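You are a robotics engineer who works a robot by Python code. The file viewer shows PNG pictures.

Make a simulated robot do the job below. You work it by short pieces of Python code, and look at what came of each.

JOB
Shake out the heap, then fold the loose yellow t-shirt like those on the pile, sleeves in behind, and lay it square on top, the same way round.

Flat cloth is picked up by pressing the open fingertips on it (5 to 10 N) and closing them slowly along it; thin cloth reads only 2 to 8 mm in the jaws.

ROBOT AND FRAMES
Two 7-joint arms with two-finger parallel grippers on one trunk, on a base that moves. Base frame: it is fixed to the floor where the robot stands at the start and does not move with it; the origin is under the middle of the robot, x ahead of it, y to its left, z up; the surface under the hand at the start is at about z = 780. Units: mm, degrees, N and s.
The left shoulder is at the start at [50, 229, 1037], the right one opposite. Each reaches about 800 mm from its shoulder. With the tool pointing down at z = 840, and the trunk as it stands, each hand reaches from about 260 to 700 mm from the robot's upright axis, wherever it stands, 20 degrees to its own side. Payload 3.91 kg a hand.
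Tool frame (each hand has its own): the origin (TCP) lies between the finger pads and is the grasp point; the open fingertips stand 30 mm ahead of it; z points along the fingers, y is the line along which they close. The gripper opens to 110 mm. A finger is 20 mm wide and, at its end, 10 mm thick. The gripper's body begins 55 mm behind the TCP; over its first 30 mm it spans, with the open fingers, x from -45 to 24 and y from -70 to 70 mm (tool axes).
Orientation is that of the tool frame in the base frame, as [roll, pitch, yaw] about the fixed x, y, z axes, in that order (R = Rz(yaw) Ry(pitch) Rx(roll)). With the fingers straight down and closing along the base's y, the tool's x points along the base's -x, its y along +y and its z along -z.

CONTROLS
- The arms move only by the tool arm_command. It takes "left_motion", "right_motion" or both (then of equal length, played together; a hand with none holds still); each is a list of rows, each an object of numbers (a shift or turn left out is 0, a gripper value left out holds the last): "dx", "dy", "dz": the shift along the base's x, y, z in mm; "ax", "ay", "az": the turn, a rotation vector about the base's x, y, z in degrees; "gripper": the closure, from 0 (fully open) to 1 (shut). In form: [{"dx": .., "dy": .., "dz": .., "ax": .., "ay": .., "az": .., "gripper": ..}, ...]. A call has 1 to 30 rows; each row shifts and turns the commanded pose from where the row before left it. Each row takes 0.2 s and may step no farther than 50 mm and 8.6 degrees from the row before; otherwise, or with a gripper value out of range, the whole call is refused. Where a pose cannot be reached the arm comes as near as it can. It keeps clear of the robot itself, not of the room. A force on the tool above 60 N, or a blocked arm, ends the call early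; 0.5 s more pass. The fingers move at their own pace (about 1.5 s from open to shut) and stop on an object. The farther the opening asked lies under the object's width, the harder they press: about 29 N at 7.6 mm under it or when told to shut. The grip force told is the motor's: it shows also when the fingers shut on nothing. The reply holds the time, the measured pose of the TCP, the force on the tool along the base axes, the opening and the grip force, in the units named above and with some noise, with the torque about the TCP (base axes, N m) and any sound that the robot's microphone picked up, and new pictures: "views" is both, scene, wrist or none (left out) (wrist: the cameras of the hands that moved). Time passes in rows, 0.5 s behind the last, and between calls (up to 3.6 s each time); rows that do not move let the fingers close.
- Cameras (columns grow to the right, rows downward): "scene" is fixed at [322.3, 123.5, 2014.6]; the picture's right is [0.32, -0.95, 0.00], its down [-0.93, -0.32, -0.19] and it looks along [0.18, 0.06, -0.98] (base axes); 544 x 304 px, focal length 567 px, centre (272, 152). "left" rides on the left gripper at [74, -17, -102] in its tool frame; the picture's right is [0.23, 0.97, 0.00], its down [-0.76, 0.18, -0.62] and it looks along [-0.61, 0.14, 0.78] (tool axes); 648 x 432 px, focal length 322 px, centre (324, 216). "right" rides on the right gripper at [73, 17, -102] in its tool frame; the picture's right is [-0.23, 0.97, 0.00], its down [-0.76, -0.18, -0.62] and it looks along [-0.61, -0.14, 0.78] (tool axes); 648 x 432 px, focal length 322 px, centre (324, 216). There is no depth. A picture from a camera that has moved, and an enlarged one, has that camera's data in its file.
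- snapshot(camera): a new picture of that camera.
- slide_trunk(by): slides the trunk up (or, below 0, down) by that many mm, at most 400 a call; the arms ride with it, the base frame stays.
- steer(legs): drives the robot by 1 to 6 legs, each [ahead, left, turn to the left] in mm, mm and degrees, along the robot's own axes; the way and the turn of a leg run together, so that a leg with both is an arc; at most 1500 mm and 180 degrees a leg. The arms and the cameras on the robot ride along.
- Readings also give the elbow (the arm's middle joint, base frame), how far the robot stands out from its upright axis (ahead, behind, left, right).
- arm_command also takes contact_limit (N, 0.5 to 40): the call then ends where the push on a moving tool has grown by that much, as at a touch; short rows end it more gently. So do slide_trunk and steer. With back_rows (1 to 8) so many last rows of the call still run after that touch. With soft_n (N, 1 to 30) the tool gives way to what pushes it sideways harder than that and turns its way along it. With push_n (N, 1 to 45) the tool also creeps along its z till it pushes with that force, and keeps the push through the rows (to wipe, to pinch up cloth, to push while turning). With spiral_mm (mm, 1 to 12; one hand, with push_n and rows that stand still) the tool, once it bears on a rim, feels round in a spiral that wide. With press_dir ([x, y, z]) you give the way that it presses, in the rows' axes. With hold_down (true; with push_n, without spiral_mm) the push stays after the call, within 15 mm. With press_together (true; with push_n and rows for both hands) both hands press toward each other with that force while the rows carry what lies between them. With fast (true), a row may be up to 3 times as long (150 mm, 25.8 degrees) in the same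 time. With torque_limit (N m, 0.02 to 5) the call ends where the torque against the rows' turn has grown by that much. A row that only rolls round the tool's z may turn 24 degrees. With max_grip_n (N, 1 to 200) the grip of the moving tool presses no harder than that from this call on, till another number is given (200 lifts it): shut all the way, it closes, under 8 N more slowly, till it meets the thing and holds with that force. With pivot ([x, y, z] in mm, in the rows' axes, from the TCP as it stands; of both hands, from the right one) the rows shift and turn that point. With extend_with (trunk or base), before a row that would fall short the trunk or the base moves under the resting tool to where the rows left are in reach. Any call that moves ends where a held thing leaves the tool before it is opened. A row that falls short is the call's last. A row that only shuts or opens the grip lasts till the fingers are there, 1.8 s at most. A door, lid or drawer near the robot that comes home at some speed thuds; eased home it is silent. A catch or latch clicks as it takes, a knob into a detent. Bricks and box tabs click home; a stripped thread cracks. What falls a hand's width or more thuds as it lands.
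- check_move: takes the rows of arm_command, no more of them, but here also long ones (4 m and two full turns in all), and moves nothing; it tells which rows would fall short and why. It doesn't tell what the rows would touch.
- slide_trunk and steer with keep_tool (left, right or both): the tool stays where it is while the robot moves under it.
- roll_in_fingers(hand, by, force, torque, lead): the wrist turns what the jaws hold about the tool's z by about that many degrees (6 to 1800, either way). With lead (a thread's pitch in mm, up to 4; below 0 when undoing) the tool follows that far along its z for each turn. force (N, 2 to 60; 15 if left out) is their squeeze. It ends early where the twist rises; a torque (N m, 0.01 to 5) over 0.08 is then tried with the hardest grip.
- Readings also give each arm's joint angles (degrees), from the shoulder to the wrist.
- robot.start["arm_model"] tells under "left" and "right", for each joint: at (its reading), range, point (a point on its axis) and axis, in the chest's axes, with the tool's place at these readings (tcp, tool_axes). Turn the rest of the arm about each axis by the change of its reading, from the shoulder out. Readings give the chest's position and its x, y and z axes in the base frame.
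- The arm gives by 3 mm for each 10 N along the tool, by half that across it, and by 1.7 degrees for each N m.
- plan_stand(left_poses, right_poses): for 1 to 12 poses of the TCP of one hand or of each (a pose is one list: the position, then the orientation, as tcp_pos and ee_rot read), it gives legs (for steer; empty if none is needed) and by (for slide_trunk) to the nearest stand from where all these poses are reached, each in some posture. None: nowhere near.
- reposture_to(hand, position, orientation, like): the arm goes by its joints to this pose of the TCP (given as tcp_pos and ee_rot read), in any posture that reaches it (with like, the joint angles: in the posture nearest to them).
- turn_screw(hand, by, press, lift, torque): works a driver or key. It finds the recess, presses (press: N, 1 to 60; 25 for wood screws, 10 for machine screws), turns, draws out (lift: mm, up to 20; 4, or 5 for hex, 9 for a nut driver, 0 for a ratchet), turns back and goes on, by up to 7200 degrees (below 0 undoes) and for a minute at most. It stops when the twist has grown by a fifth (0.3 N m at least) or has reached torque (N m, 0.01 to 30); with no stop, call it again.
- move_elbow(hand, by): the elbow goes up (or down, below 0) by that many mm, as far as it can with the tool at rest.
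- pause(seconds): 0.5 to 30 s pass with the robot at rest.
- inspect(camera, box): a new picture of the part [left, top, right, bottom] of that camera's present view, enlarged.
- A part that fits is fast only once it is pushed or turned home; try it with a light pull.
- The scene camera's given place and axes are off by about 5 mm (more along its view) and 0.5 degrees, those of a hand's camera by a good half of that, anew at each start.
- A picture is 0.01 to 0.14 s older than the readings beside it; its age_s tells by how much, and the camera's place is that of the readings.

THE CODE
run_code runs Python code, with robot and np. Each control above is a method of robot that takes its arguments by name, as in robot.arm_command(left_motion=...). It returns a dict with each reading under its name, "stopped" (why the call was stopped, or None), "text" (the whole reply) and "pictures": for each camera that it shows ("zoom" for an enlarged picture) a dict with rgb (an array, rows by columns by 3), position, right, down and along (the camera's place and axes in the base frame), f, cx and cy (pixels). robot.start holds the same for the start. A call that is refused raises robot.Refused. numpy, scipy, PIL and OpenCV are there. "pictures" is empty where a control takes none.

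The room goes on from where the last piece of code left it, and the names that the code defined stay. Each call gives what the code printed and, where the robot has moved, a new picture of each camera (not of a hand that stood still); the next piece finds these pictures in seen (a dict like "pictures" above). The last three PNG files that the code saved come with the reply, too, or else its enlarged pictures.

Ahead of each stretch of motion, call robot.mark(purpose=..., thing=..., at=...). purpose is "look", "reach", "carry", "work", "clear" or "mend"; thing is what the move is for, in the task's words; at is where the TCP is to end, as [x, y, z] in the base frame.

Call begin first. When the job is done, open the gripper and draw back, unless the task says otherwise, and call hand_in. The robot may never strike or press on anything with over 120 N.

Request:
begin()

```text
The code runs in /workdir/runs/start0.
time: 0.0
left_tcp_pos: [472.3, 349.9, 1107.7]
left_ee_rot: [179.4, 0.0, 179.9]
left_contact_force: [0.0, 0.0, 0.0]
left_ft_torque: [0.0, 0.0, 0.0]
left_finger_gap: 110.0
left_grip_force: 0.1
left_joint angles: [-30.4, 139.4, 39.9, 74.4, 129.7, -98.8, 17.1]
left_elbow: [185.9, 421.0, 1240.0]
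right_tcp_pos: [409.1, -66.7, 1024.1]
right_ee_rot: [179.8, 0.0, 179.6]
right_contact_force: [0.0, 0.0, 0.0]
right_ft_torque: [0.0, 0.0, 0.0]
right_finger_gap: 110.0
right_grip_force: 0.2
right_joint angles: [110.1, 25.5, -82.4, 97.7, -69.2, 103.0, -103.8]
right_elbow: [319.8, -344.2, 1139.0]
trunk travel left (down, up): [-257.0, 246.0]
robot x, y, heading: [0.4, 2.7, -0.1]
stands out: [520.0, 300.0, 500.0, 410.0]
chest position: [-0.1, 0.1, 1037.4]
chest axes: [[1.0, 0.0, 0.0], [0.0, 1.0, 0.0], [0.0, 0.0, 1.0]]
at 0 s; pictures: scene, right, left
```

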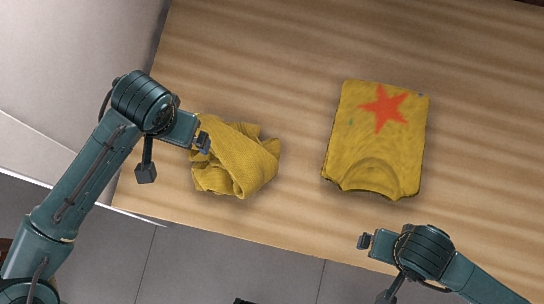

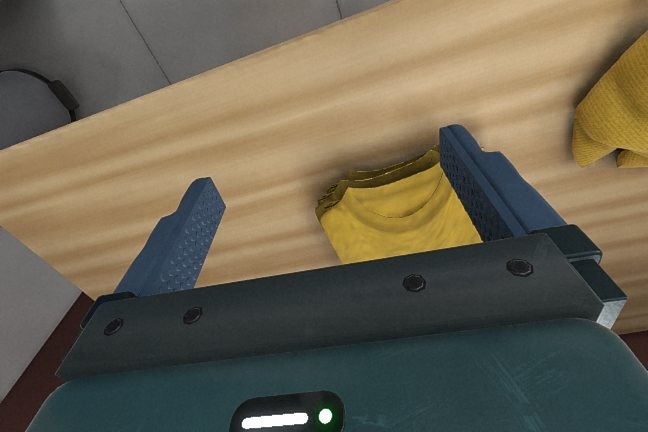

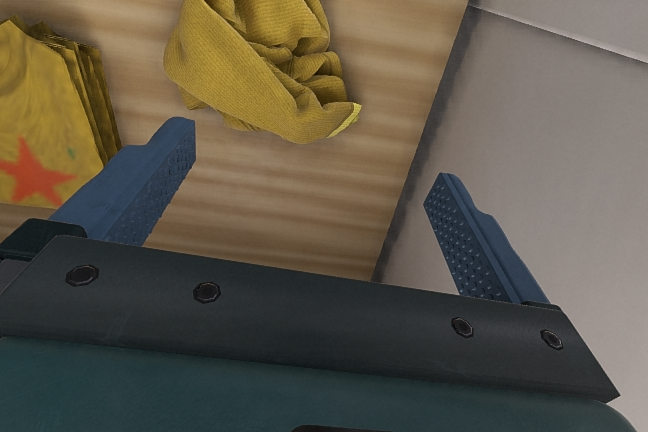

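```python
import numpy as np, cv2
from PIL import Image
print(robot.start.keys())
for k,v in robot.start.items():
    if k not in ('pictures','text'): print(k,v)
p=robot.start['pictures']['scene']
print({k:v for k,v in p.items() if k!='rgb'})
a=robot.inspect(camera='scene',box=[300,60,450,220])
b=robot.inspect(camera='scene',box=[170,90,300,220])
print(a['text'])
print({k:v for k,v in a['pictures']['zoom'].items() if k!='rgb'})
```

```text
dict_keys(['stopped', 'text', 'time', 'left_tcp_pos', 'left_ee_rot', 'left_contact_force', 'left_ft_torque', 'left_finger_gap', 'left_grip_force', 'left_joint angles', 'left_elbow', 'right_tcp_pos', 'right_ee_rot', 'right_contact_force', 'right_ft_torque', 'right_finger_gap', 'right_grip_force', 'right_joint angles', 'right_elbow', 'trunk travel left (down, up)', 'robot x, y, heading', 'stands out', 'chest position', 'chest axes', 'pictures', 'arm_model'])
stopped None
time 0.0
left_tcp_pos [472.3, 349.9, 1107.7]
left_ee_rot [179.4, 0.0, 179.9]
left_contact_force [0.0, 0.0, 0.0]
left_ft_torque [0.0, 0.0, 0.0]
left_finger_gap 110.0
left_grip_force 0.1
left_joint angles [-30.4, 139.4, 39.9, 74.4, 129.7, -98.8, 17.1]
left_elbow [185.9, 421.0, 1240.0]
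right_tcp_pos [409.1, -66.7, 1024.1]
right_ee_rot [179.8, 0.0, 179.6]
right_contact_force [0.0, 0.0, 0.0]
right_ft_torque [0.0, 0.0, 0.0]
right_finger_gap 110.0
right_grip_force 0.2
right_joint angles [110.1, 25.5, -82.4, 97.7, -69.2, 103.0, -103.8]
right_elbow [319.8, -344.2, 1139.0]
trunk travel left (down, up) [-257.0, 246.0]
robot x, y, heading [0.4, 2.7, -0.1]
stands out [520.0, 300.0, 500.0, 410.0]
chest position [-0.1, 0.1, 1037.4]
chest axes [[1.0, 0.0, 0.0], [0.0, 1.0, 0.0], [0.0, 0.0, 1.0]]
arm_model {'left': {'at': [-30.35, 139.43, 39.87, 74.38, 129.68, -98.8, 17.14], 'range': [[-66.0, 170.0], [-23.0, 147.0], [-147.0, 147.0], [2.0, 144.0], [-164.0, 164.0], [-115.0, 115.0], [-172.0, 172.0]], 'point': [[50.0, 164.6, 0.0], [50.0, 229.0, 0.0], [85.7, 289.5, 61.0], [186.5, 420.9, 202.6], [279.8, 407.8, 229.8], [472.4, 347.9, 260.3], [472.3, 348.4, 205.3]], 'axis': [[0.0, -1.0, 0.0], [0.8629, 0.0, -0.5053], [-0.3839, -0.6504, -0.6555], [0.301, 0.583, -0.7547], [-0.9441, 0.2939, -0.1495], [-0.2958, -0.9552, -0.0097], [0.0005, -0.0104, 0.9999]], 'slides': [False, False, False, False, False, False, False], 'tcp': [472.3, 349.8, 70.3], 'tool_axes': [[-1.0, 0.0011, 0.0005], [0.0011, 0.9999, 0.0104], [-0.0005, 0.0104, -0.9999]]}, 'right': {'at': [110.12, 25.47, -82.37, 97.66, -69.23, 102.96, -103.8], 'range': [[-66.0, 170.0], [-23.0, 147.0], [-147.0, 147.0], [2.0, 144.0], [-164.0, 164.0], [-115.0, 115.0], [-172.0, 172.0]], 'point': [[50.0, -164.6, 0.0], [50.0, -229.0, 0.0], [128.8, -269.0, 28.9], [319.9, -344.4, 101.7], [360.5, -259.9, 130.4], [409.1, -67.3, 176.8], [409.1, -67.1, 121.8]], 'axis': [[0.0, -1.0, 0.0], [0.344, 0.0, -0.939], [0.8477, -0.4301, 0.3105], [-0.3945, -0.1198, 0.911], [0.2384, 0.9442, 0.2274], [-0.9697, 0.2444, 0.0015], [-0.0007, 0.0034, -1.0]], 'slides':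 [False, False, False, False, False, False, False], 'tcp': [409.0, -66.7, -13.2], 'tool_axes': [[-1.0, 0.0062, 0.0007], [0.0062, 1.0, 0.0034], [-0.0007, 0.0034, -1.0]]}}
{'position': array([ 322.3,  123.5, 2014.6]), 'right': array([ 0.3217, -0.9468,  0.    ]), 'down': array([-0.9295, -0.3159, -0.1904]), 'along': array([ 0.1803,  0.0613, -0.9817]), 'f': 567.3, 'cx': 272.0, 'cy': 152.0, 'age_s': 0.032}
1.90 times; it has an f, cx and cy of its own
{'position': array([ 322.3,  123.5, 2014.6]), 'right': array([ 0.3217, -0.9468,  0.    ]), 'down': array([-0.9295, -0.3159, -0.1904]), 'along': array([ 0.1803,  0.0613, -0.9817]), 'f': 1077.8, 'cx': 76.3, 'cy': 174.8, 'age_s': 0.032}
at 0 s; pictures: 002_zoom.png, 003_zoom.png
```

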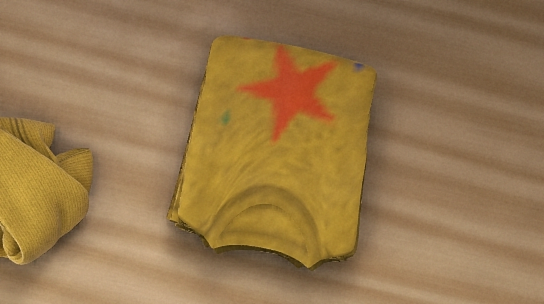

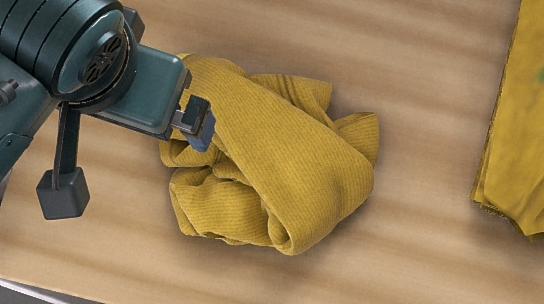

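```python
def ray(p,u,v):
    d=np.array(p['along'])+(u-p['cx'])/p['f']*np.array(p['right'])+(v-p['cy'])/p['f']*np.array(p['down'])
    return np.array(p['position'],float),d/np.linalg.norm(d)
def unp(p,u,v,z=780):
    o,d=ray(p,u,v); return o+d*(z-o[2])/d[2]
def proj(p,X):
    d=np.array(X,float)-np.array(p['position']); 
    w=d@np.array(p['along'])
    return np.stack([p['cx']+p['f']*(d@np.array(p['right']))/w, p['cy']+p['f']*(d@np.array(p['down']))/w],-1)
def tri(obs):
    A=np.zeros((3,3));b=np.zeros(3)
    for p,u,v in obs:
        o,d=ray(p,u,v);M=np.eye(3)-np.outer(d,d);A+=M;b+=M@o
    X=np.linalg.solve(A,b)
    return X,[np.round(proj(p,X)-[u,v],1) for p,u,v in obs]
def ortho(p,xr=(200,1000),yr=(-600,650),z=780,s=1.0,grid=100,name=None):
    # up = +x, left=+y
    H=int((xr[1]-xr[0])*s);W=int((yr[1]-yr[0])*s)
    xs=xr[1]-(np.arange(H)+.5)/s; ys=yr[1]-(np.arange(W)+.5)/s
    X,Y=np.meshgrid(xs,ys,indexing='ij')
    P=np.stack([X,Y,np.full_like(X,z)],-1)
    uv=proj(p,P).astype(np.float32)
    w=(P-np.array(p['position']))@np.array(p['along'])
    uv[w<1]=-100
    im=cv2.remap(np.ascontiguousarray(p['rgb']),uv[...,0]-.5,uv[...,1]-.5,cv2.INTER_CUBIC)
    if grid:
        ov=im.copy()
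        for x in range(int(np.ceil(xr[0]/grid))*grid,xr[1]+1,grid):
            r=int((xr[1]-x)*s);cv2.line(ov,(0,r),(W,r),(255,255,255),1)
        for y in range(int(np.ceil(yr[0]/grid))*grid,yr[1]+1,grid):
            c=int((yr[1]-y)*s);cv2.line(ov,(c,0),(c,H),(255,255,255),1)
        im=cv2.addWeighted(ov,.3,im,.7,0)
        for x in range(int(np.ceil(xr[0]/grid))*grid,xr[1]+1,grid):
            r=int((xr[1]-x)*s);cv2.putText(im,str(x),(2,r-2),0,.4,(0,255,255),1)
        for y in range(int(np.ceil(yr[0]/grid))*grid,yr[1]+1,grid):
            c=int((yr[1]-y)*s);cv2.putText(im,str(y),(c+2,12),0,.4,(0,255,255),1)
    if name: Image.fromarray(im).save(name)
    return im
S0=robot.start['pictures']
ortho(S0['scene'],xr=(150,1050),yr=(-600,800),s=.8,name='o.png')
def zoom(cam,box): return robot.inspect(camera=cam,box=box)['pictures']['zoom']
zr=zoom('right',[290,110,520,280])
zl=zoom('left',[0,0,380,220])
Image.fromarray(zr['rgb']).save('zr.png');Image.fromarray(zl['rgb']).save('zl.png')
pa=a['pictures']['zoom']
for uv in [(213,38),(378,69),(356,254),(180,222)]:
    print(unp(pa,*uv,z=810))
```

```text
[748.86948455  99.98844511 810.        ]
[774.60627792 -92.55093656 810.        ]
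[ 558.79656356 -127.67827933  810.        ]
[529.80770761  70.41437594 810.        ]
at 0 s; pictures: o.png, zr.png, zl.png
```

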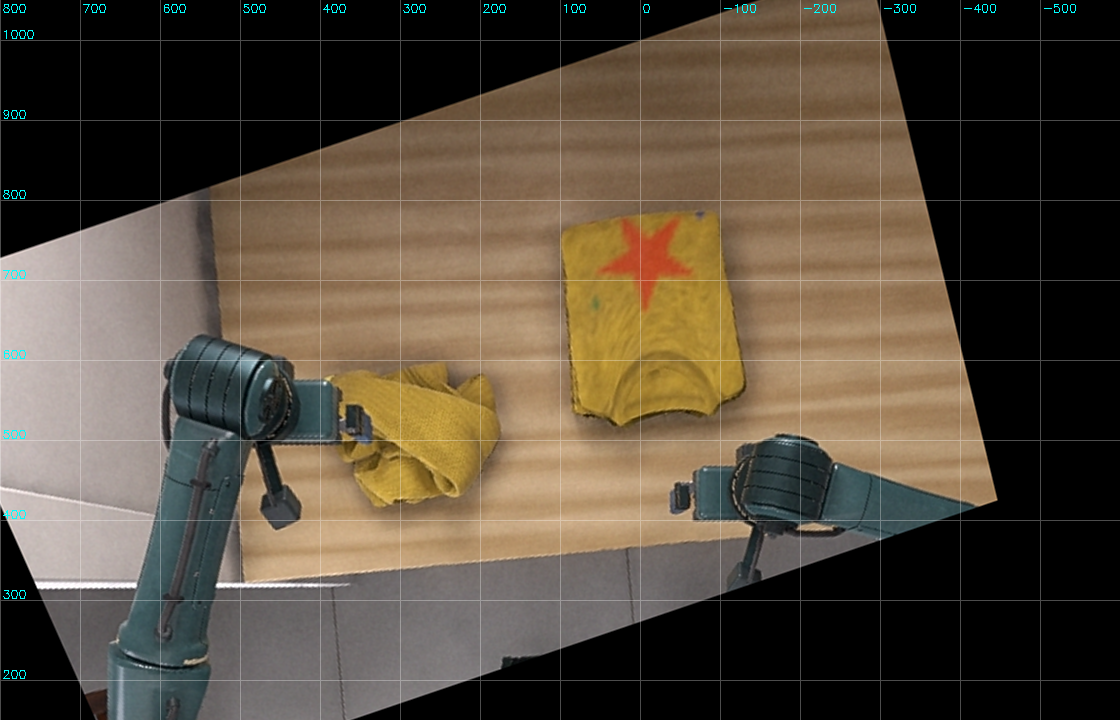

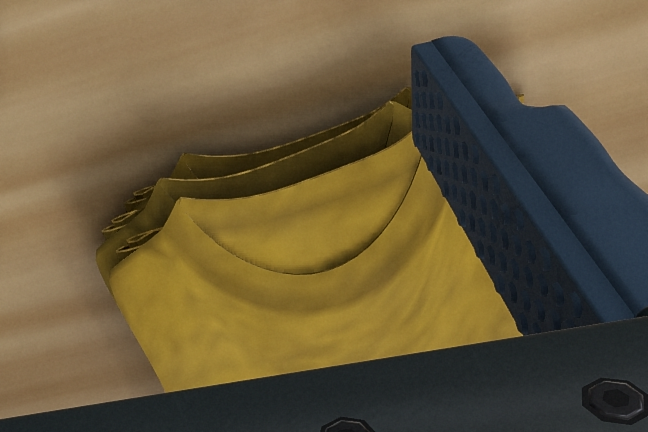

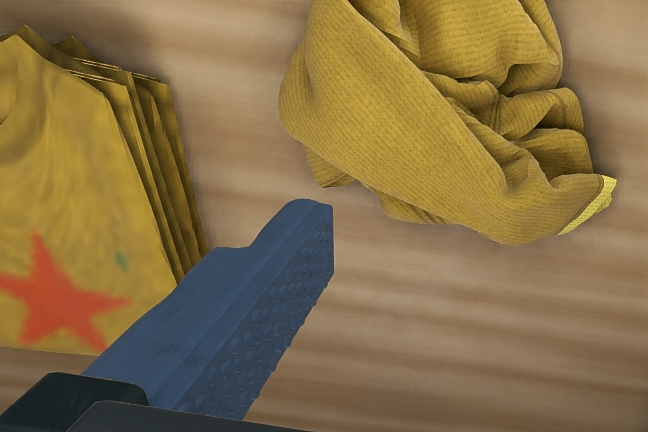

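```python
ortho(S0['right'],xr=(0,1300),yr=(-1400,700),s=.55,name='or.png')
ortho(S0['left'],xr=(200,1400),yr=(-400,900),s=.7,name='ol.png')
z=zoom('scene',[0,0,272,304]);Image.fromarray(z['rgb']).save('z.png')
for k in ('left','right'): print({q:v for q,v in S0[k].items() if q!='rgb'})
```

```text
{'position': array([ 399.1,  331.5, 1208.8]), 'right': array([-0.2258,  0.9741,  0.0107]), 'down': array([0.7615, 0.1697, 0.6255]), 'along': array([ 0.6076,  0.1494, -0.7802]), 'f': 321.6, 'cx': 324.0, 'cy': 216.0, 'age_s': 0.041}
{'position': array([ 335.7,  -49.1, 1126.1]), 'right': array([0.2334, 0.9723, 0.0041]), 'down': array([ 0.7602, -0.1851,  0.6226]), 'along': array([ 0.6062, -0.1423, -0.7825]), 'f': 321.6, 'cx': 324.0, 'cy': 216.0, 'age_s': 0.051}
at 0 s; pictures: or.png, ol.png, z.png
```

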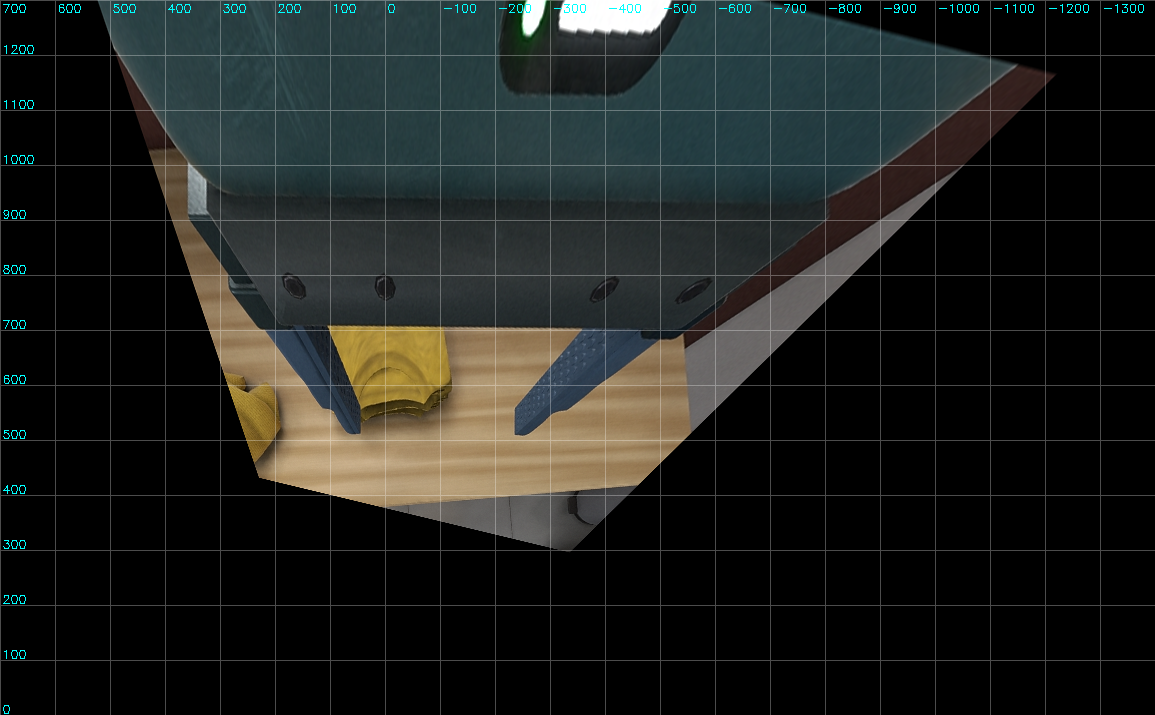

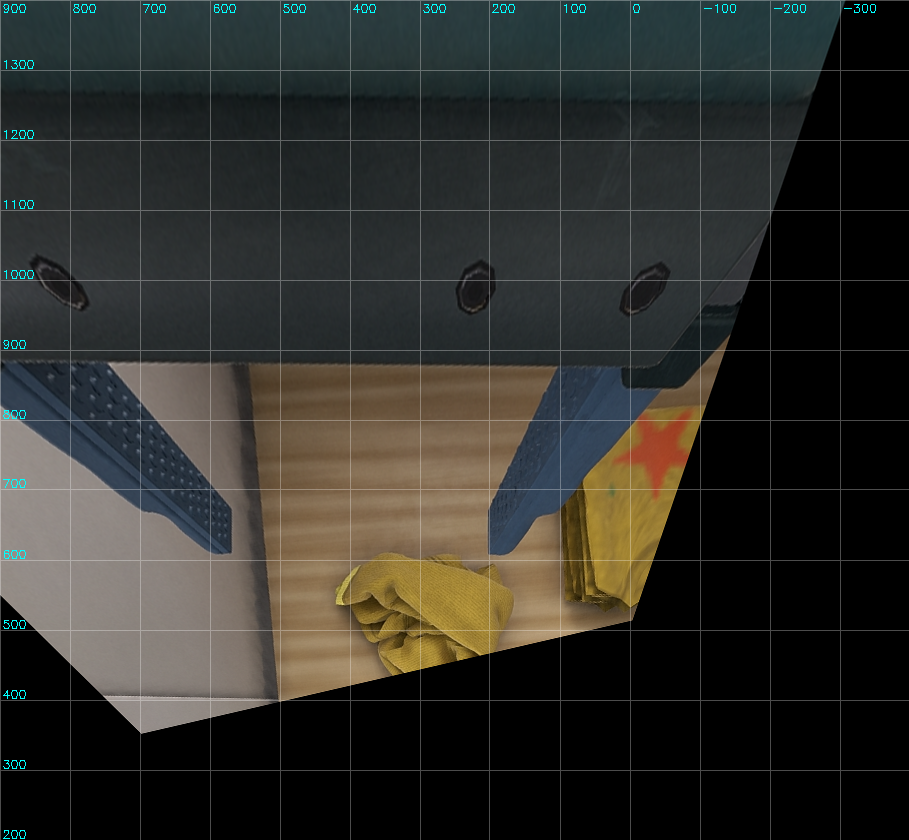

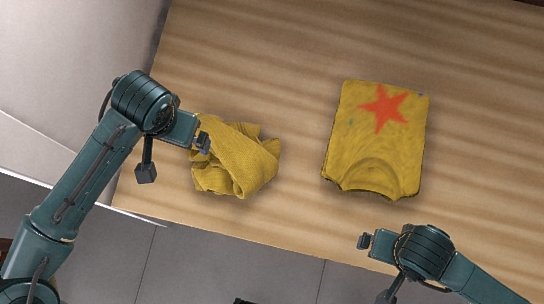

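```python
z1=zoom('left',[155,0,375,150]);Image.fromarray(z1['rgb']).save('z1.png')
z2=zoom('left',[270,60,378,150]);Image.fromarray(z2['rgb']).save('z2.png')
z3=zoom('scene',[180,108,290,205]);Image.fromarray(z3['rgb']).resize((1088,608),Image.BICUBIC).save('z3.png')
```

```text
at 0 s; pictures: z1.png, z2.png, z3.png
```

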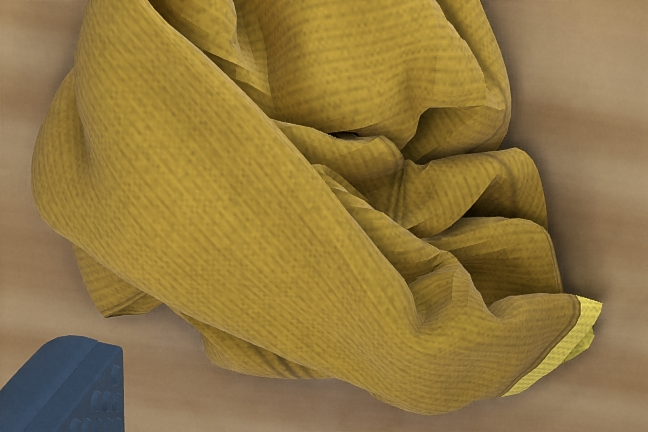

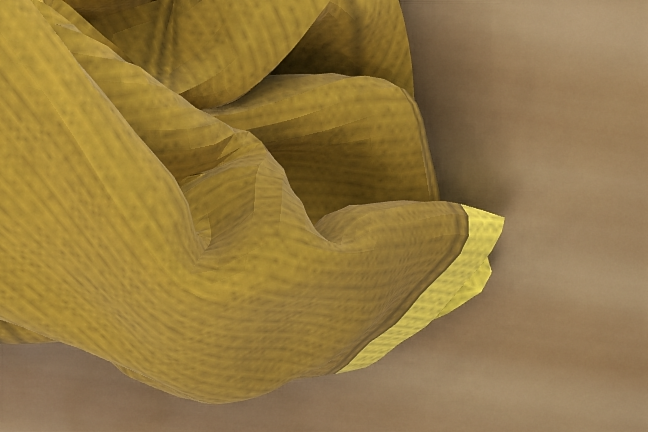

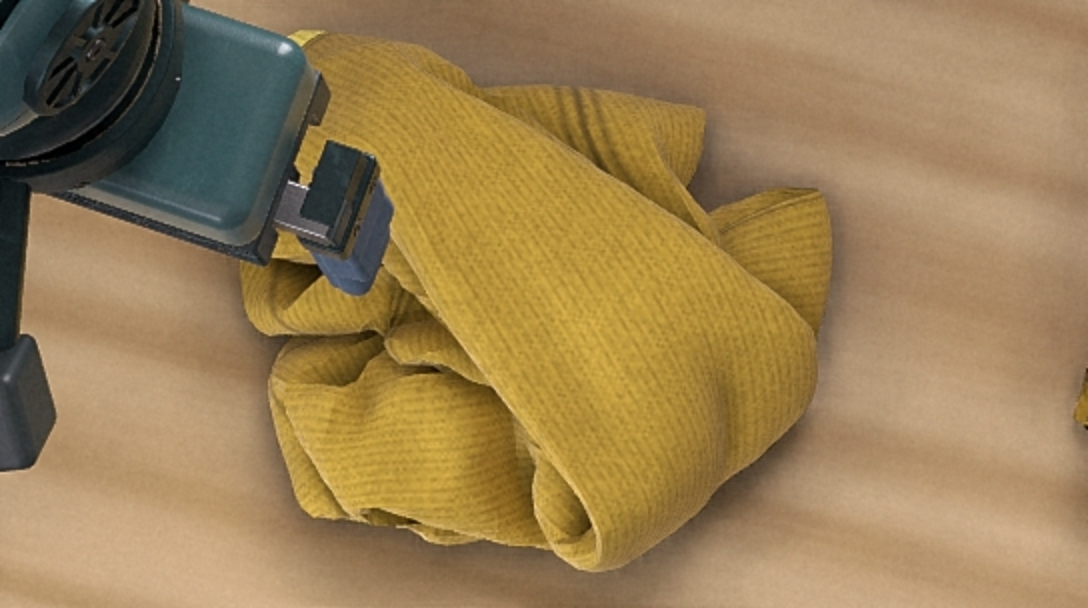

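```python
from scipy.spatial.transform import Rotation as Rot, Slerp
print(tri([(z2,340,372),(z3,325/2,33/2)]))
print(tri([(z1,103,317),(z3,704/2,110/2)]))
for z in (785,800,815): print(z,unp(z2,465,205,z),unp(z2,504,218,z),unp(z2,340,372,z),unp(z2,215,403,z),unp(z2,330,245,z),unp(z2,420,200,z))
# pile height
print('pile',tri([(pa,217,250),(zl,15,33)]),tri([(pa,311,268),(zr,181,197)]),tri([(pa,225,118),(zl,122,262)]),tri([(pa,275,141),(zl,37,233)]))
ST=dict(robot.start)
def upd(r):
    global ST
    ST.update({k:v for k,v in r.items() if k!='pictures'}); return r
def pos(h): return np.array(ST[h+'_tcp_pos'],float)
def rot(h): return Rot.from_euler('xyz',ST[h+'_ee_rot'],degrees=True)
R0=Rot.from_euler('xyz',[180,0,180],degrees=True)
def Rd(yaw=0,tilt=0,side=0):
    # yaw about z; tilt>0: fingers lean toward the hand's 'ahead' (away from camera); side>0: fingers lean to the hand's left
    return Rot.from_euler('z',yaw,degrees=True)*Rot.from_euler('y',-tilt,degrees=True)*Rot.from_euler('x',side,degrees=True)*R0
def Rzy(z,y):
    z=np.array(z,float);z/=np.linalg.norm(z);y=np.array(y,float);y-=z*(y@z);y/=np.linalg.norm(y)
    return Rot.from_matrix(np.stack([np.cross(y,z),y,z],1))
def gap2g(g): return float(np.clip(1-g/110,0,1))
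def mkrows(h,P,Rs,G=None):
    rows=[];p=pos(h);r=rot(h)
    for i,(q,s) in enumerate(zip(P,Rs)):
        d=q-p;w=(s*r.inv()).as_rotvec(degrees=True)
        row=dict(dx=d[0],dy=d[1],dz=d[2],ax=w[0],ay=w[1],az=w[2]);row={k:round(float(v),3) for k,v in row.items()}
        if G is not None and G[i] is not None: row['gripper']=float(G[i])
        rows.append(row);p=q;r=s
    return rows
from scipy.interpolate import PchipInterpolator
def sample(h,way,n,ts=None,ease=True):
    # way: list of (pos,rot or None)
    Ps=[pos(h)];Rs=[rot(h)]
    for p,r in way:
        Ps.append(Ps[-1] if p is None else np.array(p,float));Rs.append(Rs[-1] if r is None else r)
    Ps=np.array(Ps)
    if ts is None: ts=knots(h,way)
    u=np.arange(1,n+1)/n
    if ease: u=0.5*u+0.5*(0.5-0.5*np.cos(np.pi*u))
    u=np.clip(u,0,1)*ts[-1]
    P=PchipInterpolator(ts,Ps)(u); R=Slerp(ts,Rot.concatenate(Rs))(np.clip(u,0,ts[-1]))
    return P,[R[i] for i in range(n)]
def knots(h,way):
    p0=pos(h);r0=rot(h);t=[0]
    for p,r in way:
        p=p0 if p is None else np.array(p,float); r=r0 if r is None else r
        t.append(t[-1]+max(np.linalg.norm(p-p0),(r*r0.inv()).magnitude()*57.3*5.8,1e-2));p0=p;r0=r
    return np.array(t)
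def plan(L=None,R=None,step=36,gl=None,gr=None,ease=True,n=None):
    W={k:v for k,v in (('left',L),('right',R)) if v is not None}
    K={h:knots(h,w) for h,w in W.items()}
    if len(W)==2 and len(L)==len(R):
        t=np.r_[0,np.cumsum(np.maximum(np.diff(K['left']),np.diff(K['right'])))];K={h:t for h in W}
    if n is None: n=max(1,int(np.ceil(max(k[-1] for k in K.values())/step)))
    while True:
        out={};ok=True
        for h,w in W.items():
            P,Rs=sample(h,w,n,K[h],ease);g=gl if h=='left' else gr
            rows=mkrows(h,P,Rs,[g]*n)
            for r in rows:
                if np.linalg.norm([r['dx'],r['dy'],r['dz']])>49.5 or np.linalg.norm([r['ax'],r['ay'],r['az']])>8.5: ok=False
            out[h+'_motion']=rows
        if ok: return out
        n+=1
def show(r=None):
    s=''
    for h in ('left','right'):
        s+=f"{h[0].upper()} p{ST[h+'_tcp_pos']} r{ST[h+'_ee_rot']} F{ST[h+'_contact_force']} gap {ST[h+'_finger_gap']} gf {ST[h+'_grip_force']} el{ST[h+'_elbow']} q{ST[h+'_joint angles']}\n"
    print(s+f"t {ST['time']} stop {ST.get('stopped')} chest {ST['chest position']} out {ST['stands out']}")
def play(m,**kw):
    n=len(next(iter(m.values())));r=None
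    for i in range(0,n,30):
        r=upd(robot.arm_command(**{k:v[i:i+30] for k,v in m.items()},**kw))
        extra=[l for l in r['text'].split('\n') if not any(l.startswith(x) for x in ('time','left_','right_','trunk travel','robot x','stands out','chest'))]
        if extra: print('|',' '.join(extra)[:600])
        if r['stopped']: print('STOPPED',r['stopped']);break
    return r
def go(L=None,R=None,step=36,gl=None,gr=None,ease=True,n=None,**kw):
    return play(plan(L,R,step,gl,gr,ease,n),**kw)
def chk(L=None,R=None,step=36):
    m=plan(L,R,step);n=len(next(iter(m.values())))
    if n>30: m=plan(L,R,n=None,step=step); 
    if n>30:
        k=int(np.ceil(n/30));m2={}
        for key,rows in m.items():
            o=[]
            for i in range(0,n,k):
                rr=rows[i:i+k];d=np.sum([[r['dx'],r['dy'],r['dz']] for r in rr],0);Q=Rot.identity()
                for r in rr: Q=Rot.from_rotvec([r['ax'],r['ay'],r['az']],degrees=True)*Q
                w=Q.as_rotvec(degrees=True);o.append(dict(zip(['dx','dy','dz','ax','ay','az'],map(float,np.r_[d,w]))))
            m2[key]=o
        m=m2
    r=robot.check_move(**m);print(r['text']);return r
def snap(c): return robot.snapshot(camera=c)['pictures'][c]
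def save(p,name,s=1):
    im=Image.fromarray(p['rgb'] if isinstance(p,dict) else p)
    if s!=1: im=im.resize((int(im.width*s),int(im.height*s)),Image.BICUBIC)
    im.save(name)
def fk_links(h,q):
    m=robot.start['arm_model'][h];pts=[np.array(p,float) for p in m['point']]+[np.array(m['tcp'],float)];ax=[np.array(a,float) for a in m['axis']];T=np.array(m['tool_axes']).T
    for i in range(7):
        Q=Rot.from_rotvec(ax[i]/np.linalg.norm(ax[i])*np.radians(q[i]-m['at'][i]))
        for j in range(i+1,8): pts[j]=pts[i]+Q.apply(pts[j]-pts[i])
        for j in range(i+1,7): ax[j]=Q.apply(ax[j])
        T=Q.as_matrix()@T
    return np.array(pts),T
```

```text
(array([575.042433  , 378.25542831, 814.28164625]), [array([-10.2,  -7.1]), array([-3.8, -3.2])])
(array([565.43114656, 228.77420234, 871.94966883]), [array([15.6, 35.4]), array([ 3.5, 19.7])])
785 [534.2523395  407.22098449 785.        ] [535.30713454 418.74315665 785.        ] [589.66198571 385.14975266 785.        ] [607.52846784 351.11008041 785.        ] [553.34530475 373.61423547 785.        ] [535.67776708 394.80182395 785.        ]
800 [529.46875032 404.54091189 800.        ] [530.48621189 415.65526767 800.        ] [582.91722454 383.25087043 800.        ] [600.15133944 350.41600017 800.        ] [547.88593814 372.12364195 800.        ] [530.84372624 392.56131579 800.        ]
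815 [524.68516115 401.86083929 815.        ] [525.66528925 412.56737869 815.        ] [576.17246337 381.3519882  815.        ] [592.77421104 349.72191993 815.        ] [542.42657153 370.63304844 815.        ] [526.00968541 390.32080763 815.        ]
pile (array([517.59419327,  22.40809344, 810.54809044]), [array([ 0.4, -4.3]), array([-3.8, -9.1])]) (array([518.52440896, -71.14938847, 854.09751315]), [array([-5.3, -0.4]), array([-12.5,   6.7])]) (array([659.04538593,  61.51002751, 831.94525382]), [array([-0.9, -3.6]), array([-3.5, -5.1])]) (array([654.59234589,  -1.21020421, 821.16790135]), [array([-0.6, -3.4]), array([-3.4, -5. ])])
at 0 s; pictures: none, as the robot has not moved
```

```python
r=chk(L=[([535,375,915],Rd(-20))])
print([k for k in r.keys()])
```

```text
every row is in reach
['stopped', 'text', 'every row is in reach', 'pictures']
at 0 s; pictures: scene
```

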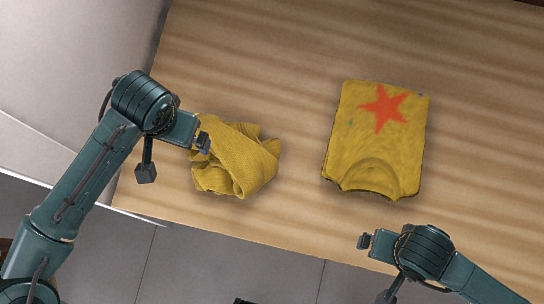

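```python
robot.mark(purpose='reach',thing='loose yellow t-shirt',at=[535,378,915])
r=go(L=[([535,378,915],Rd(-20))],gl=gap2g(60));show()
```

```text
| left joints allow a turn about the tool's z of: [170.0, -180.0]
L p[535.0, 377.8, 915.4] r[-180.0, -0.3, 160.1] F[0.1, 0.2, 0.2] gap 59.7 gf 0.0 el[246.0, 434.0, 1163.0] q[-53.6, 136.3, 39.2, 73.5, 121.9, -77.2, -5.5]
R p[409.0, -66.7, 1024.2] r[179.8, 0.0, 179.6] F[0.2, 0.1, -0.2] gap 110.0 gf 0.0 el[319.8, -344.2, 1139.0] q[110.1, 25.5, -82.4, 97.7, -69.2, 103.0, -103.8]
t 1.8 stop None chest [-0.2, 0.1, 1037.4] out [580.0, 300.0, 510.0, 410.0]
at 2 s; pictures: scene, left
```

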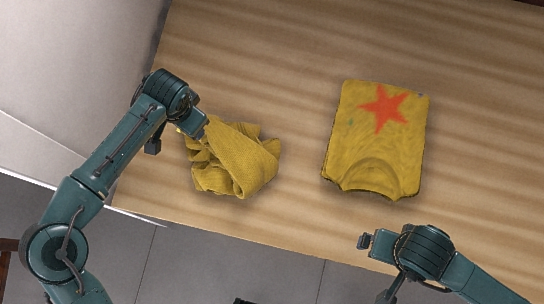

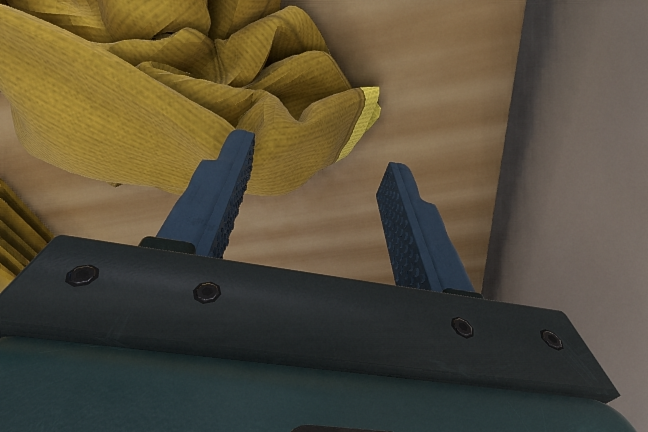

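```python
z4=zoom('left',[230,50,440,200]);save(z4,'z4.png')
L1=seen['left']
print(tri([(z2,465,205),(L1,361,88)]),tri([(z2,504,218),(L1,380,87)]),tri([(z2,340,372),(L1,337,160)]))
print(tri([(z1,345,135),(L1,165,35)]))
print(proj(seen['scene'],[[320,495,z] for z in (0,780,1000,1163,1300)]))
z5=zoom('scene',[0,150,200,304]);save(z5,'z5.png')
```

```text
(array([524.61602419, 402.1452574 , 813.50057583]), [array([ 0.6, -1.9]), array([0. , 0.9])]) (array([529.25295989, 415.33045503, 801.7058542 ]), [array([ 0.8, -2.3]), array([-0. ,  1.1])]) (array([584.93596159, 383.34978368, 792.06187378]), [array([-1.8, -5.4]), array([1.2, 1.7])])
(array([482.55684461, 298.35226349, 822.35598303]), [array([ 1.5, -3.2]), array([0. , 2.6])])
[[172.02470427 228.11708589]
 [110.00603205 207.08114903]
 [ 75.65136623 195.42848774]
 [ 39.04827749 183.01319028]
 [ -4.23279946 168.33280501]]
at 2 s; pictures: z4.png, z5.png
```

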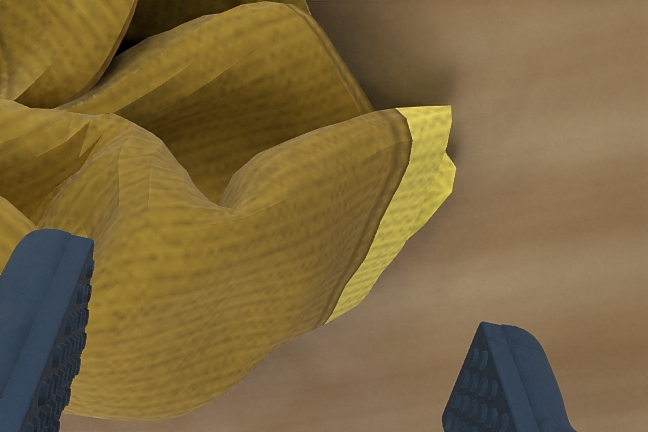

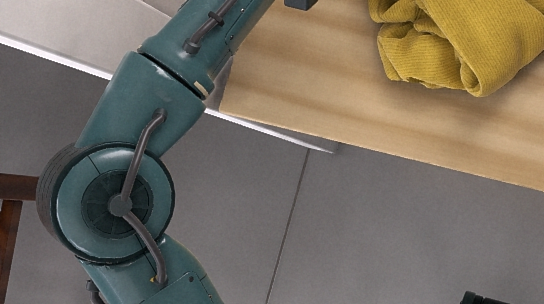

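```python
robot.mark(purpose='reach',thing='loose yellow t-shirt',at=[552,391,812])
upd(robot.slide_trunk(by=-60));show()
r=go(L=[([552,391,838],Rd(-20))],gl=gap2g(46),step=15);show()
```

```text
L p[534.8, 377.9, 856.1] r[-180.0, -0.2, 160.2] F[0.1, 0.1, 0.5] gap 59.7 gf 0.1 el[245.9, 434.9, 1103.0] q[-53.5, 136.1, 39.4, 73.6, 121.7, -77.2, -5.4]
R p[408.6, -66.6, 965.5] r[179.8, 0.0, 179.6] F[-0.2, 0.2, -0.2] gap 110.0 gf 0.1 el[319.9, -343.9, 1080.1] q[110.2, 25.4, -82.3, 97.6, -69.1, 103.1, -103.7]
t 3.1 stop None chest [-0.2, -0.1, 977.4] out [580.0, 300.0, 510.0, 410.0]
| left joints allow a turn about the tool's z of: [160.0, -190.0]
L p[552.9, 390.8, 836.5] r[-179.9, 0.1, 159.8] F[-0.2, -0.3, 0.1] gap 45.8 gf 0.1 el[261.1, 428.0, 1088.1] q[-58.5, 137.6, 40.2, 67.1, 122.5, -75.9, -9.7]
R p[408.6, -66.5, 964.5] r[179.8, 0.0, 179.6] F[-0.1, 0.3, -0.2] gap 110.0 gf 0.1 el[319.9, -344.1, 1079.0] q[110.2, 25.5, -82.3, 97.7, -69.2, 103.0, -103.7]
t 3.9 stop None chest [-0.1, 0.0, 977.4] out [600.0, 300.0, 500.0, 410.0]
at 4 s; pictures: scene, right, left
```

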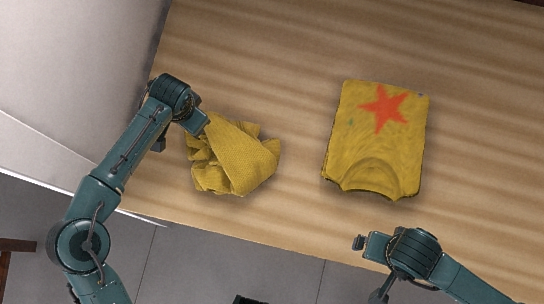

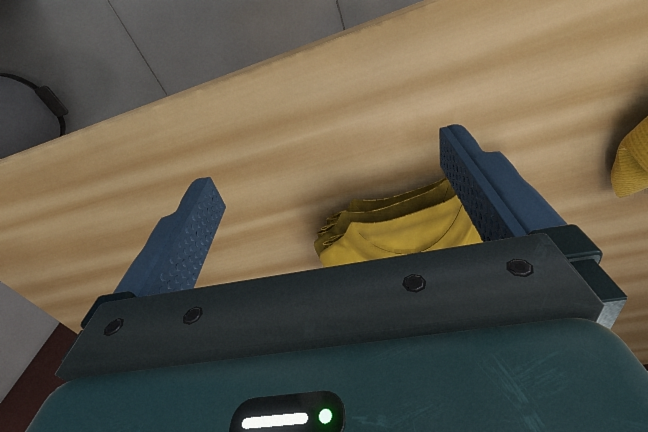

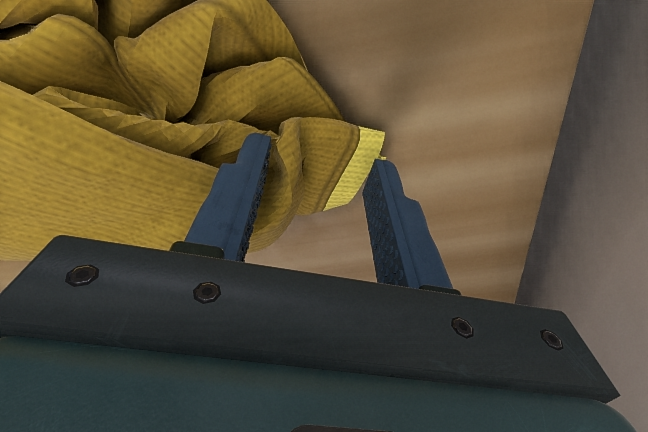

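```python
robot.mark(purpose='reach',thing='loose yellow t-shirt',at=[552,391,810])
def touch(hs,depth=36,lim=5,stepz=4):
    n=int(np.ceil(depth/stepz))
    return play({h+'_motion':[dict(dz=-depth/n)]*n for h in hs},contact_limit=lim)
def pinch(hs,push=6,n=8,**kw):
    m={}
    for h in hs:
        g0=gap2g(ST[h+'_finger_gap'])
        m[h+'_motion']=[dict(gripper=float(g0+(1-g0)*(i+1)/n)) for i in range(n)]+[dict(gripper=1.0)]
    return play(m,push_n=push,**kw) if push else play(m,**kw)
touch(['left']);show()
pinch(['left']);show()
```

```text
| left joints allow a turn about the tool's z of: [160.0, -190.0] stopped in row 8 (left hand): the force on the tool changed by as much as was asked; the commanded pose now lies on the row's line, as far along as the tool got
STOPPED stopped in row 8 (left hand): the force on the tool changed by as much as was asked; the commanded pose now lies on the row's line, as far along as the tool got
L p[551.8, 390.5, 814.2] r[-179.8, 0.2, 159.8] F[-0.2, 0.0, 3.3] gap 45.6 gf 0.2 el[263.0, 429.9, 1080.2] q[-60.6, 137.2, 39.9, 68.0, 122.0, -73.2, -9.4]
R p[408.4, -66.6, 964.4] r[179.8, 0.0, 179.6] F[-0.1, 0.3, 0.2] gap 110.0 gf 0.1 el[319.9, -344.1, 1079.0] q[110.1, 25.5, -82.3, 97.7, -69.2, 103.0, -103.7]
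t 6.2 stop stopped in row 8 (left hand): the force on the tool changed by as much as was asked; the commanded pose now lies on the row's line, as far along as the tool got chest [-0.3, -0.1, 977.4] out [600.0, 300.0, 500.0, 410.0]
| left joints allow a turn about the tool's z of: [160.0, -190.0]
L p[552.3, 391.0, 813.8] r[179.9, 0.3, 159.8] F[-0.6, 0.7, 5.9] gap 8.4 gf 8.8 el[264.0, 430.1, 1080.2] q[-60.7, 137.3, 39.8, 68.0, 121.8, -73.0, -9.3]
R p[408.3, -66.7, 964.6] r[179.8, 0.0, 179.6] F[-0.3, 0.5, 0.3] gap 110.0 gf 0.0 el[319.9, -344.1, 1079.0] q[110.1, 25.5, -82.3, 97.7, -69.2, 103.0, -103.7]
t 14.4 stop None chest [-0.5, -0.2, 977.4] out [600.0, 300.0, 500.0, 410.0]
at 14 s; pictures: scene, left
```

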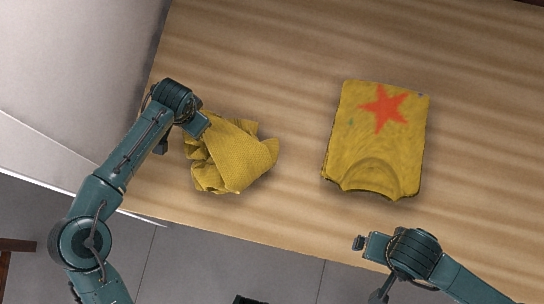

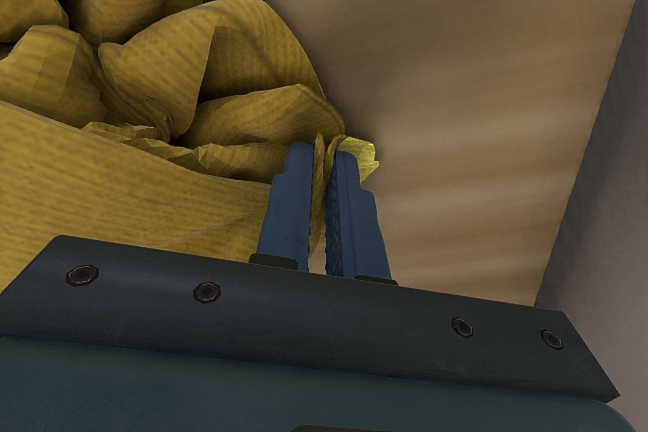

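```python
robot.mark(purpose='work',thing='shake out the heap',at=[520,270,1330])
r=go(L=[([540,360,900],Rd(-20,5)),([520,300,1050],Rd(-25,20))],gl=1.0);show()
upd(robot.slide_trunk(by=220));show()
```

```text
| left joints allow a turn about the tool's z of: [180.0, -180.0]
L p[519.5, 299.8, 1047.5] r[-179.8, 19.5, 155.2] F[0.2, 0.0, -0.7] gap 4.6 gf 29.0 el[188.9, 434.9, 1163.0] q[-33.5, 135.5, 48.8, 80.4, 125.9, -80.5, -0.1]
R p[408.7, -66.4, 964.4] r[179.8, 0.0, 179.7] F[-0.1, 0.1, 0.2] gap 110.0 gf 0.0 el[319.9, -344.1, 1079.0] q[110.2, 25.4, -82.3, 97.7, -69.2, 103.0, -103.7]
t 16.6 stop None chest [-0.1, 0.1, 977.4] out [540.0, 300.0, 510.0, 410.0]
L p[519.4, 300.3, 1266.6] r[179.9, 19.8, 155.2] F[-0.2, 0.1, -0.7] gap 4.6 gf 29.2 el[188.2, 437.2, 1383.2] q[-33.4, 135.2, 48.8, 81.0, 125.4, -80.0, 0.2]
R p[408.7, -66.3, 1183.0] r[179.8, -0.1, 179.6] F[0.3, 0.0, -0.1] gap 110.0 gf 0.0 el[320.0, -343.9, 1298.9] q[110.2, 25.5, -82.6, 97.8, -69.2, 102.8, -103.7]
t 19.9 stop None chest [0.1, 0.0, 1197.5] out [540.0, 300.0, 510.0, 410.0]
at 20 s; pictures: scene, right, left
```

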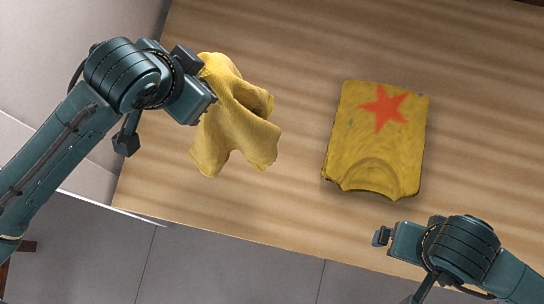

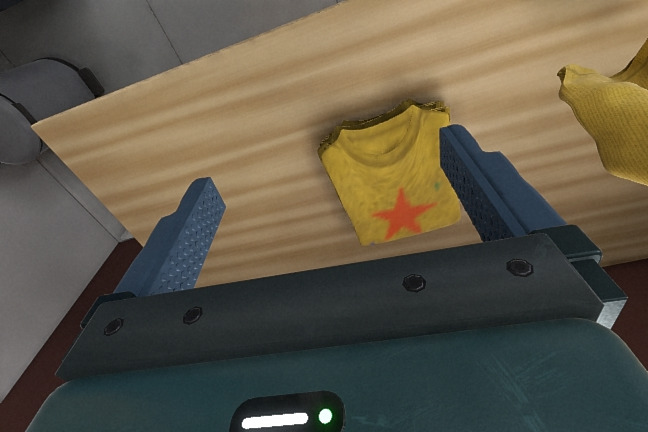

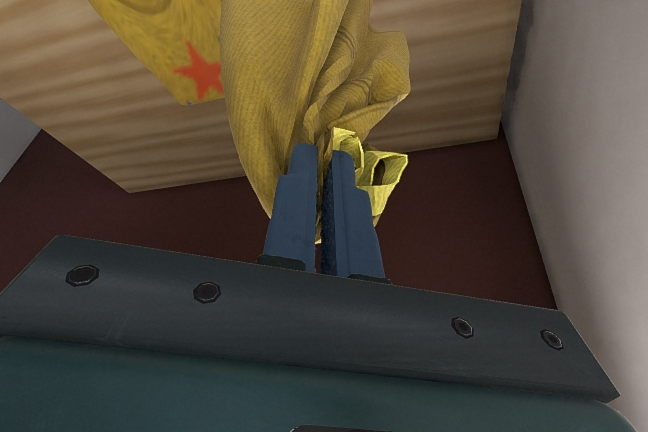

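```python
Lw=[([560,240,1410],Rd(-35,45))];Rw=[([400,-110,1100],Rd(-10,0,80))]
chk(L=Lw,R=Rw)
```

```text
every row is in reach
at 21 s; pictures: scene
```

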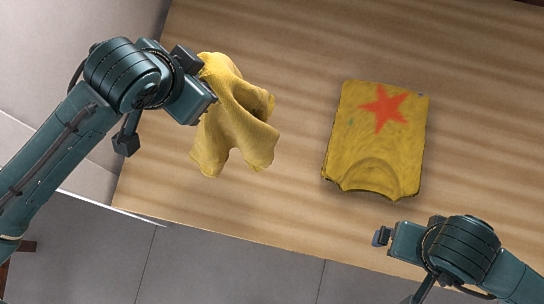

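```python
robot.mark(purpose='work',thing='shake out the heap',at=[560,240,1410])
r=go(L=Lw,R=Rw);show()
```

```text
| left joints allow a turn about the tool's z of: [160.0, -190.0] right joints allow a turn about the tool's z of: [360.0, -40.0]
L p[560.6, 239.8, 1411.0] r[179.9, 45.0, 144.6] F[-0.2, -0.1, -0.8] gap 4.6 gf 29.1 el[202.0, 405.9, 1402.1] q[-34.4, 142.0, 61.6, 64.0, 133.3, -72.3, -11.4]
R p[400.7, -110.1, 1101.6] r[100.1, 0.2, 169.8] F[0.5, -0.8, -0.2] gap 110.0 gf 0.1 el[159.0, -510.1, 1121.9] q[51.0, 68.1, -57.6, 122.3, -38.6, 32.8, -157.2]
t 23.9 stop None chest [0.2, 0.3, 1196.5] out [590.0, 300.0, 480.0, 580.0]
at 24 s; pictures: scene, right, left
```

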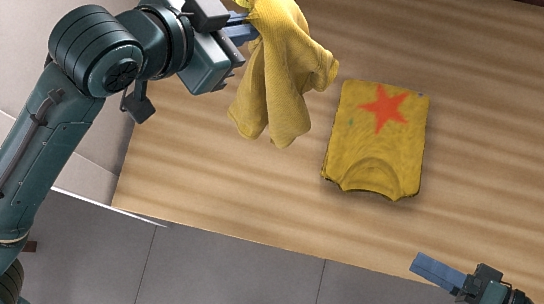

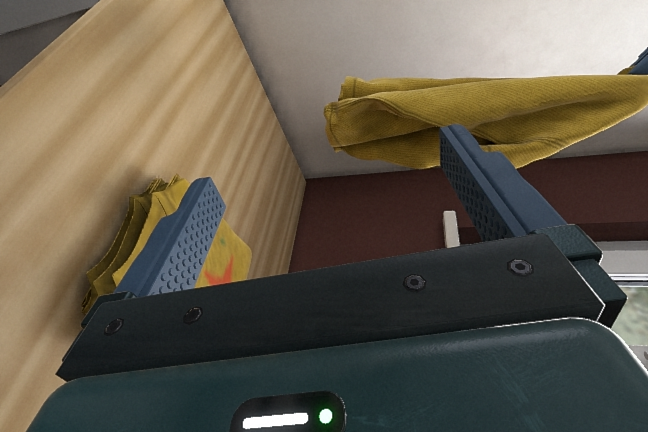

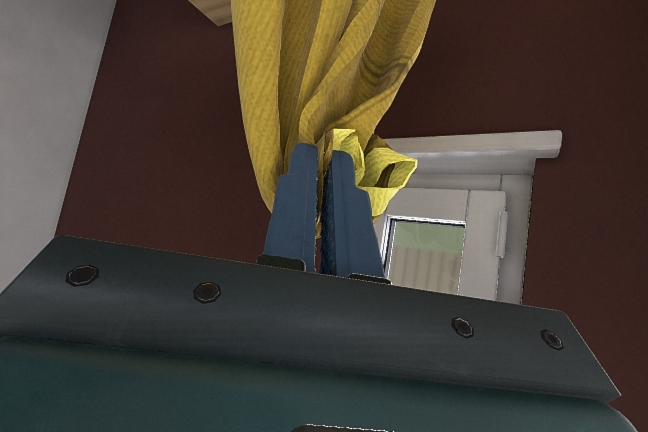

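```python
robot.mark(purpose='work',thing='shake out the heap',at=[560,240,1410])
rows=[dict(dz=-60),dict(dz=70),dict(dz=-70),dict(dz=70),dict(dz=-70),dict(dz=60),dict()]
play({'left_motion':rows},fast=True);upd(robot.pause(seconds=1.5));show()
def up(p,name,s=1.5): 
    im=np.rot90(p['rgb'],1);save(np.ascontiguousarray(im),name,s)
zr1=zoom('right',[310,30,648,220]);up(zr1,'a.png')
zr2=zoom('right',[310,60,470,180]);up(zr2,'b.png')
zs=zoom('scene',[190,0,380,160]);save(zs,'c.png',2)
```

```text
| left joints allow a turn about the tool's z of: [160.0, -190.0]
L p[561.2, 241.1, 1410.8] r[179.9, 45.0, 144.7] F[-0.2, 0.1, -1.1] gap 4.6 gf 28.8 el[202.0, 405.9, 1402.1] q[-34.4, 142.0, 61.4, 63.8, 133.5, -72.2, -11.6]
R p[399.8, -110.2, 1101.6] r[100.2, 0.1, 169.8] F[-0.1, -0.9, -0.3] gap 110.0 gf 0.1 el[158.1, -511.3, 1122.0] q[51.0, 68.2, -57.6, 122.4, -38.7, 32.9, -157.2]
t 28.1 stop None chest [0.2, 0.2, 1196.5] out [590.0, 300.0, 480.0, 580.0]
at 28 s; pictures: scene, a.png, b.png, c.png
```

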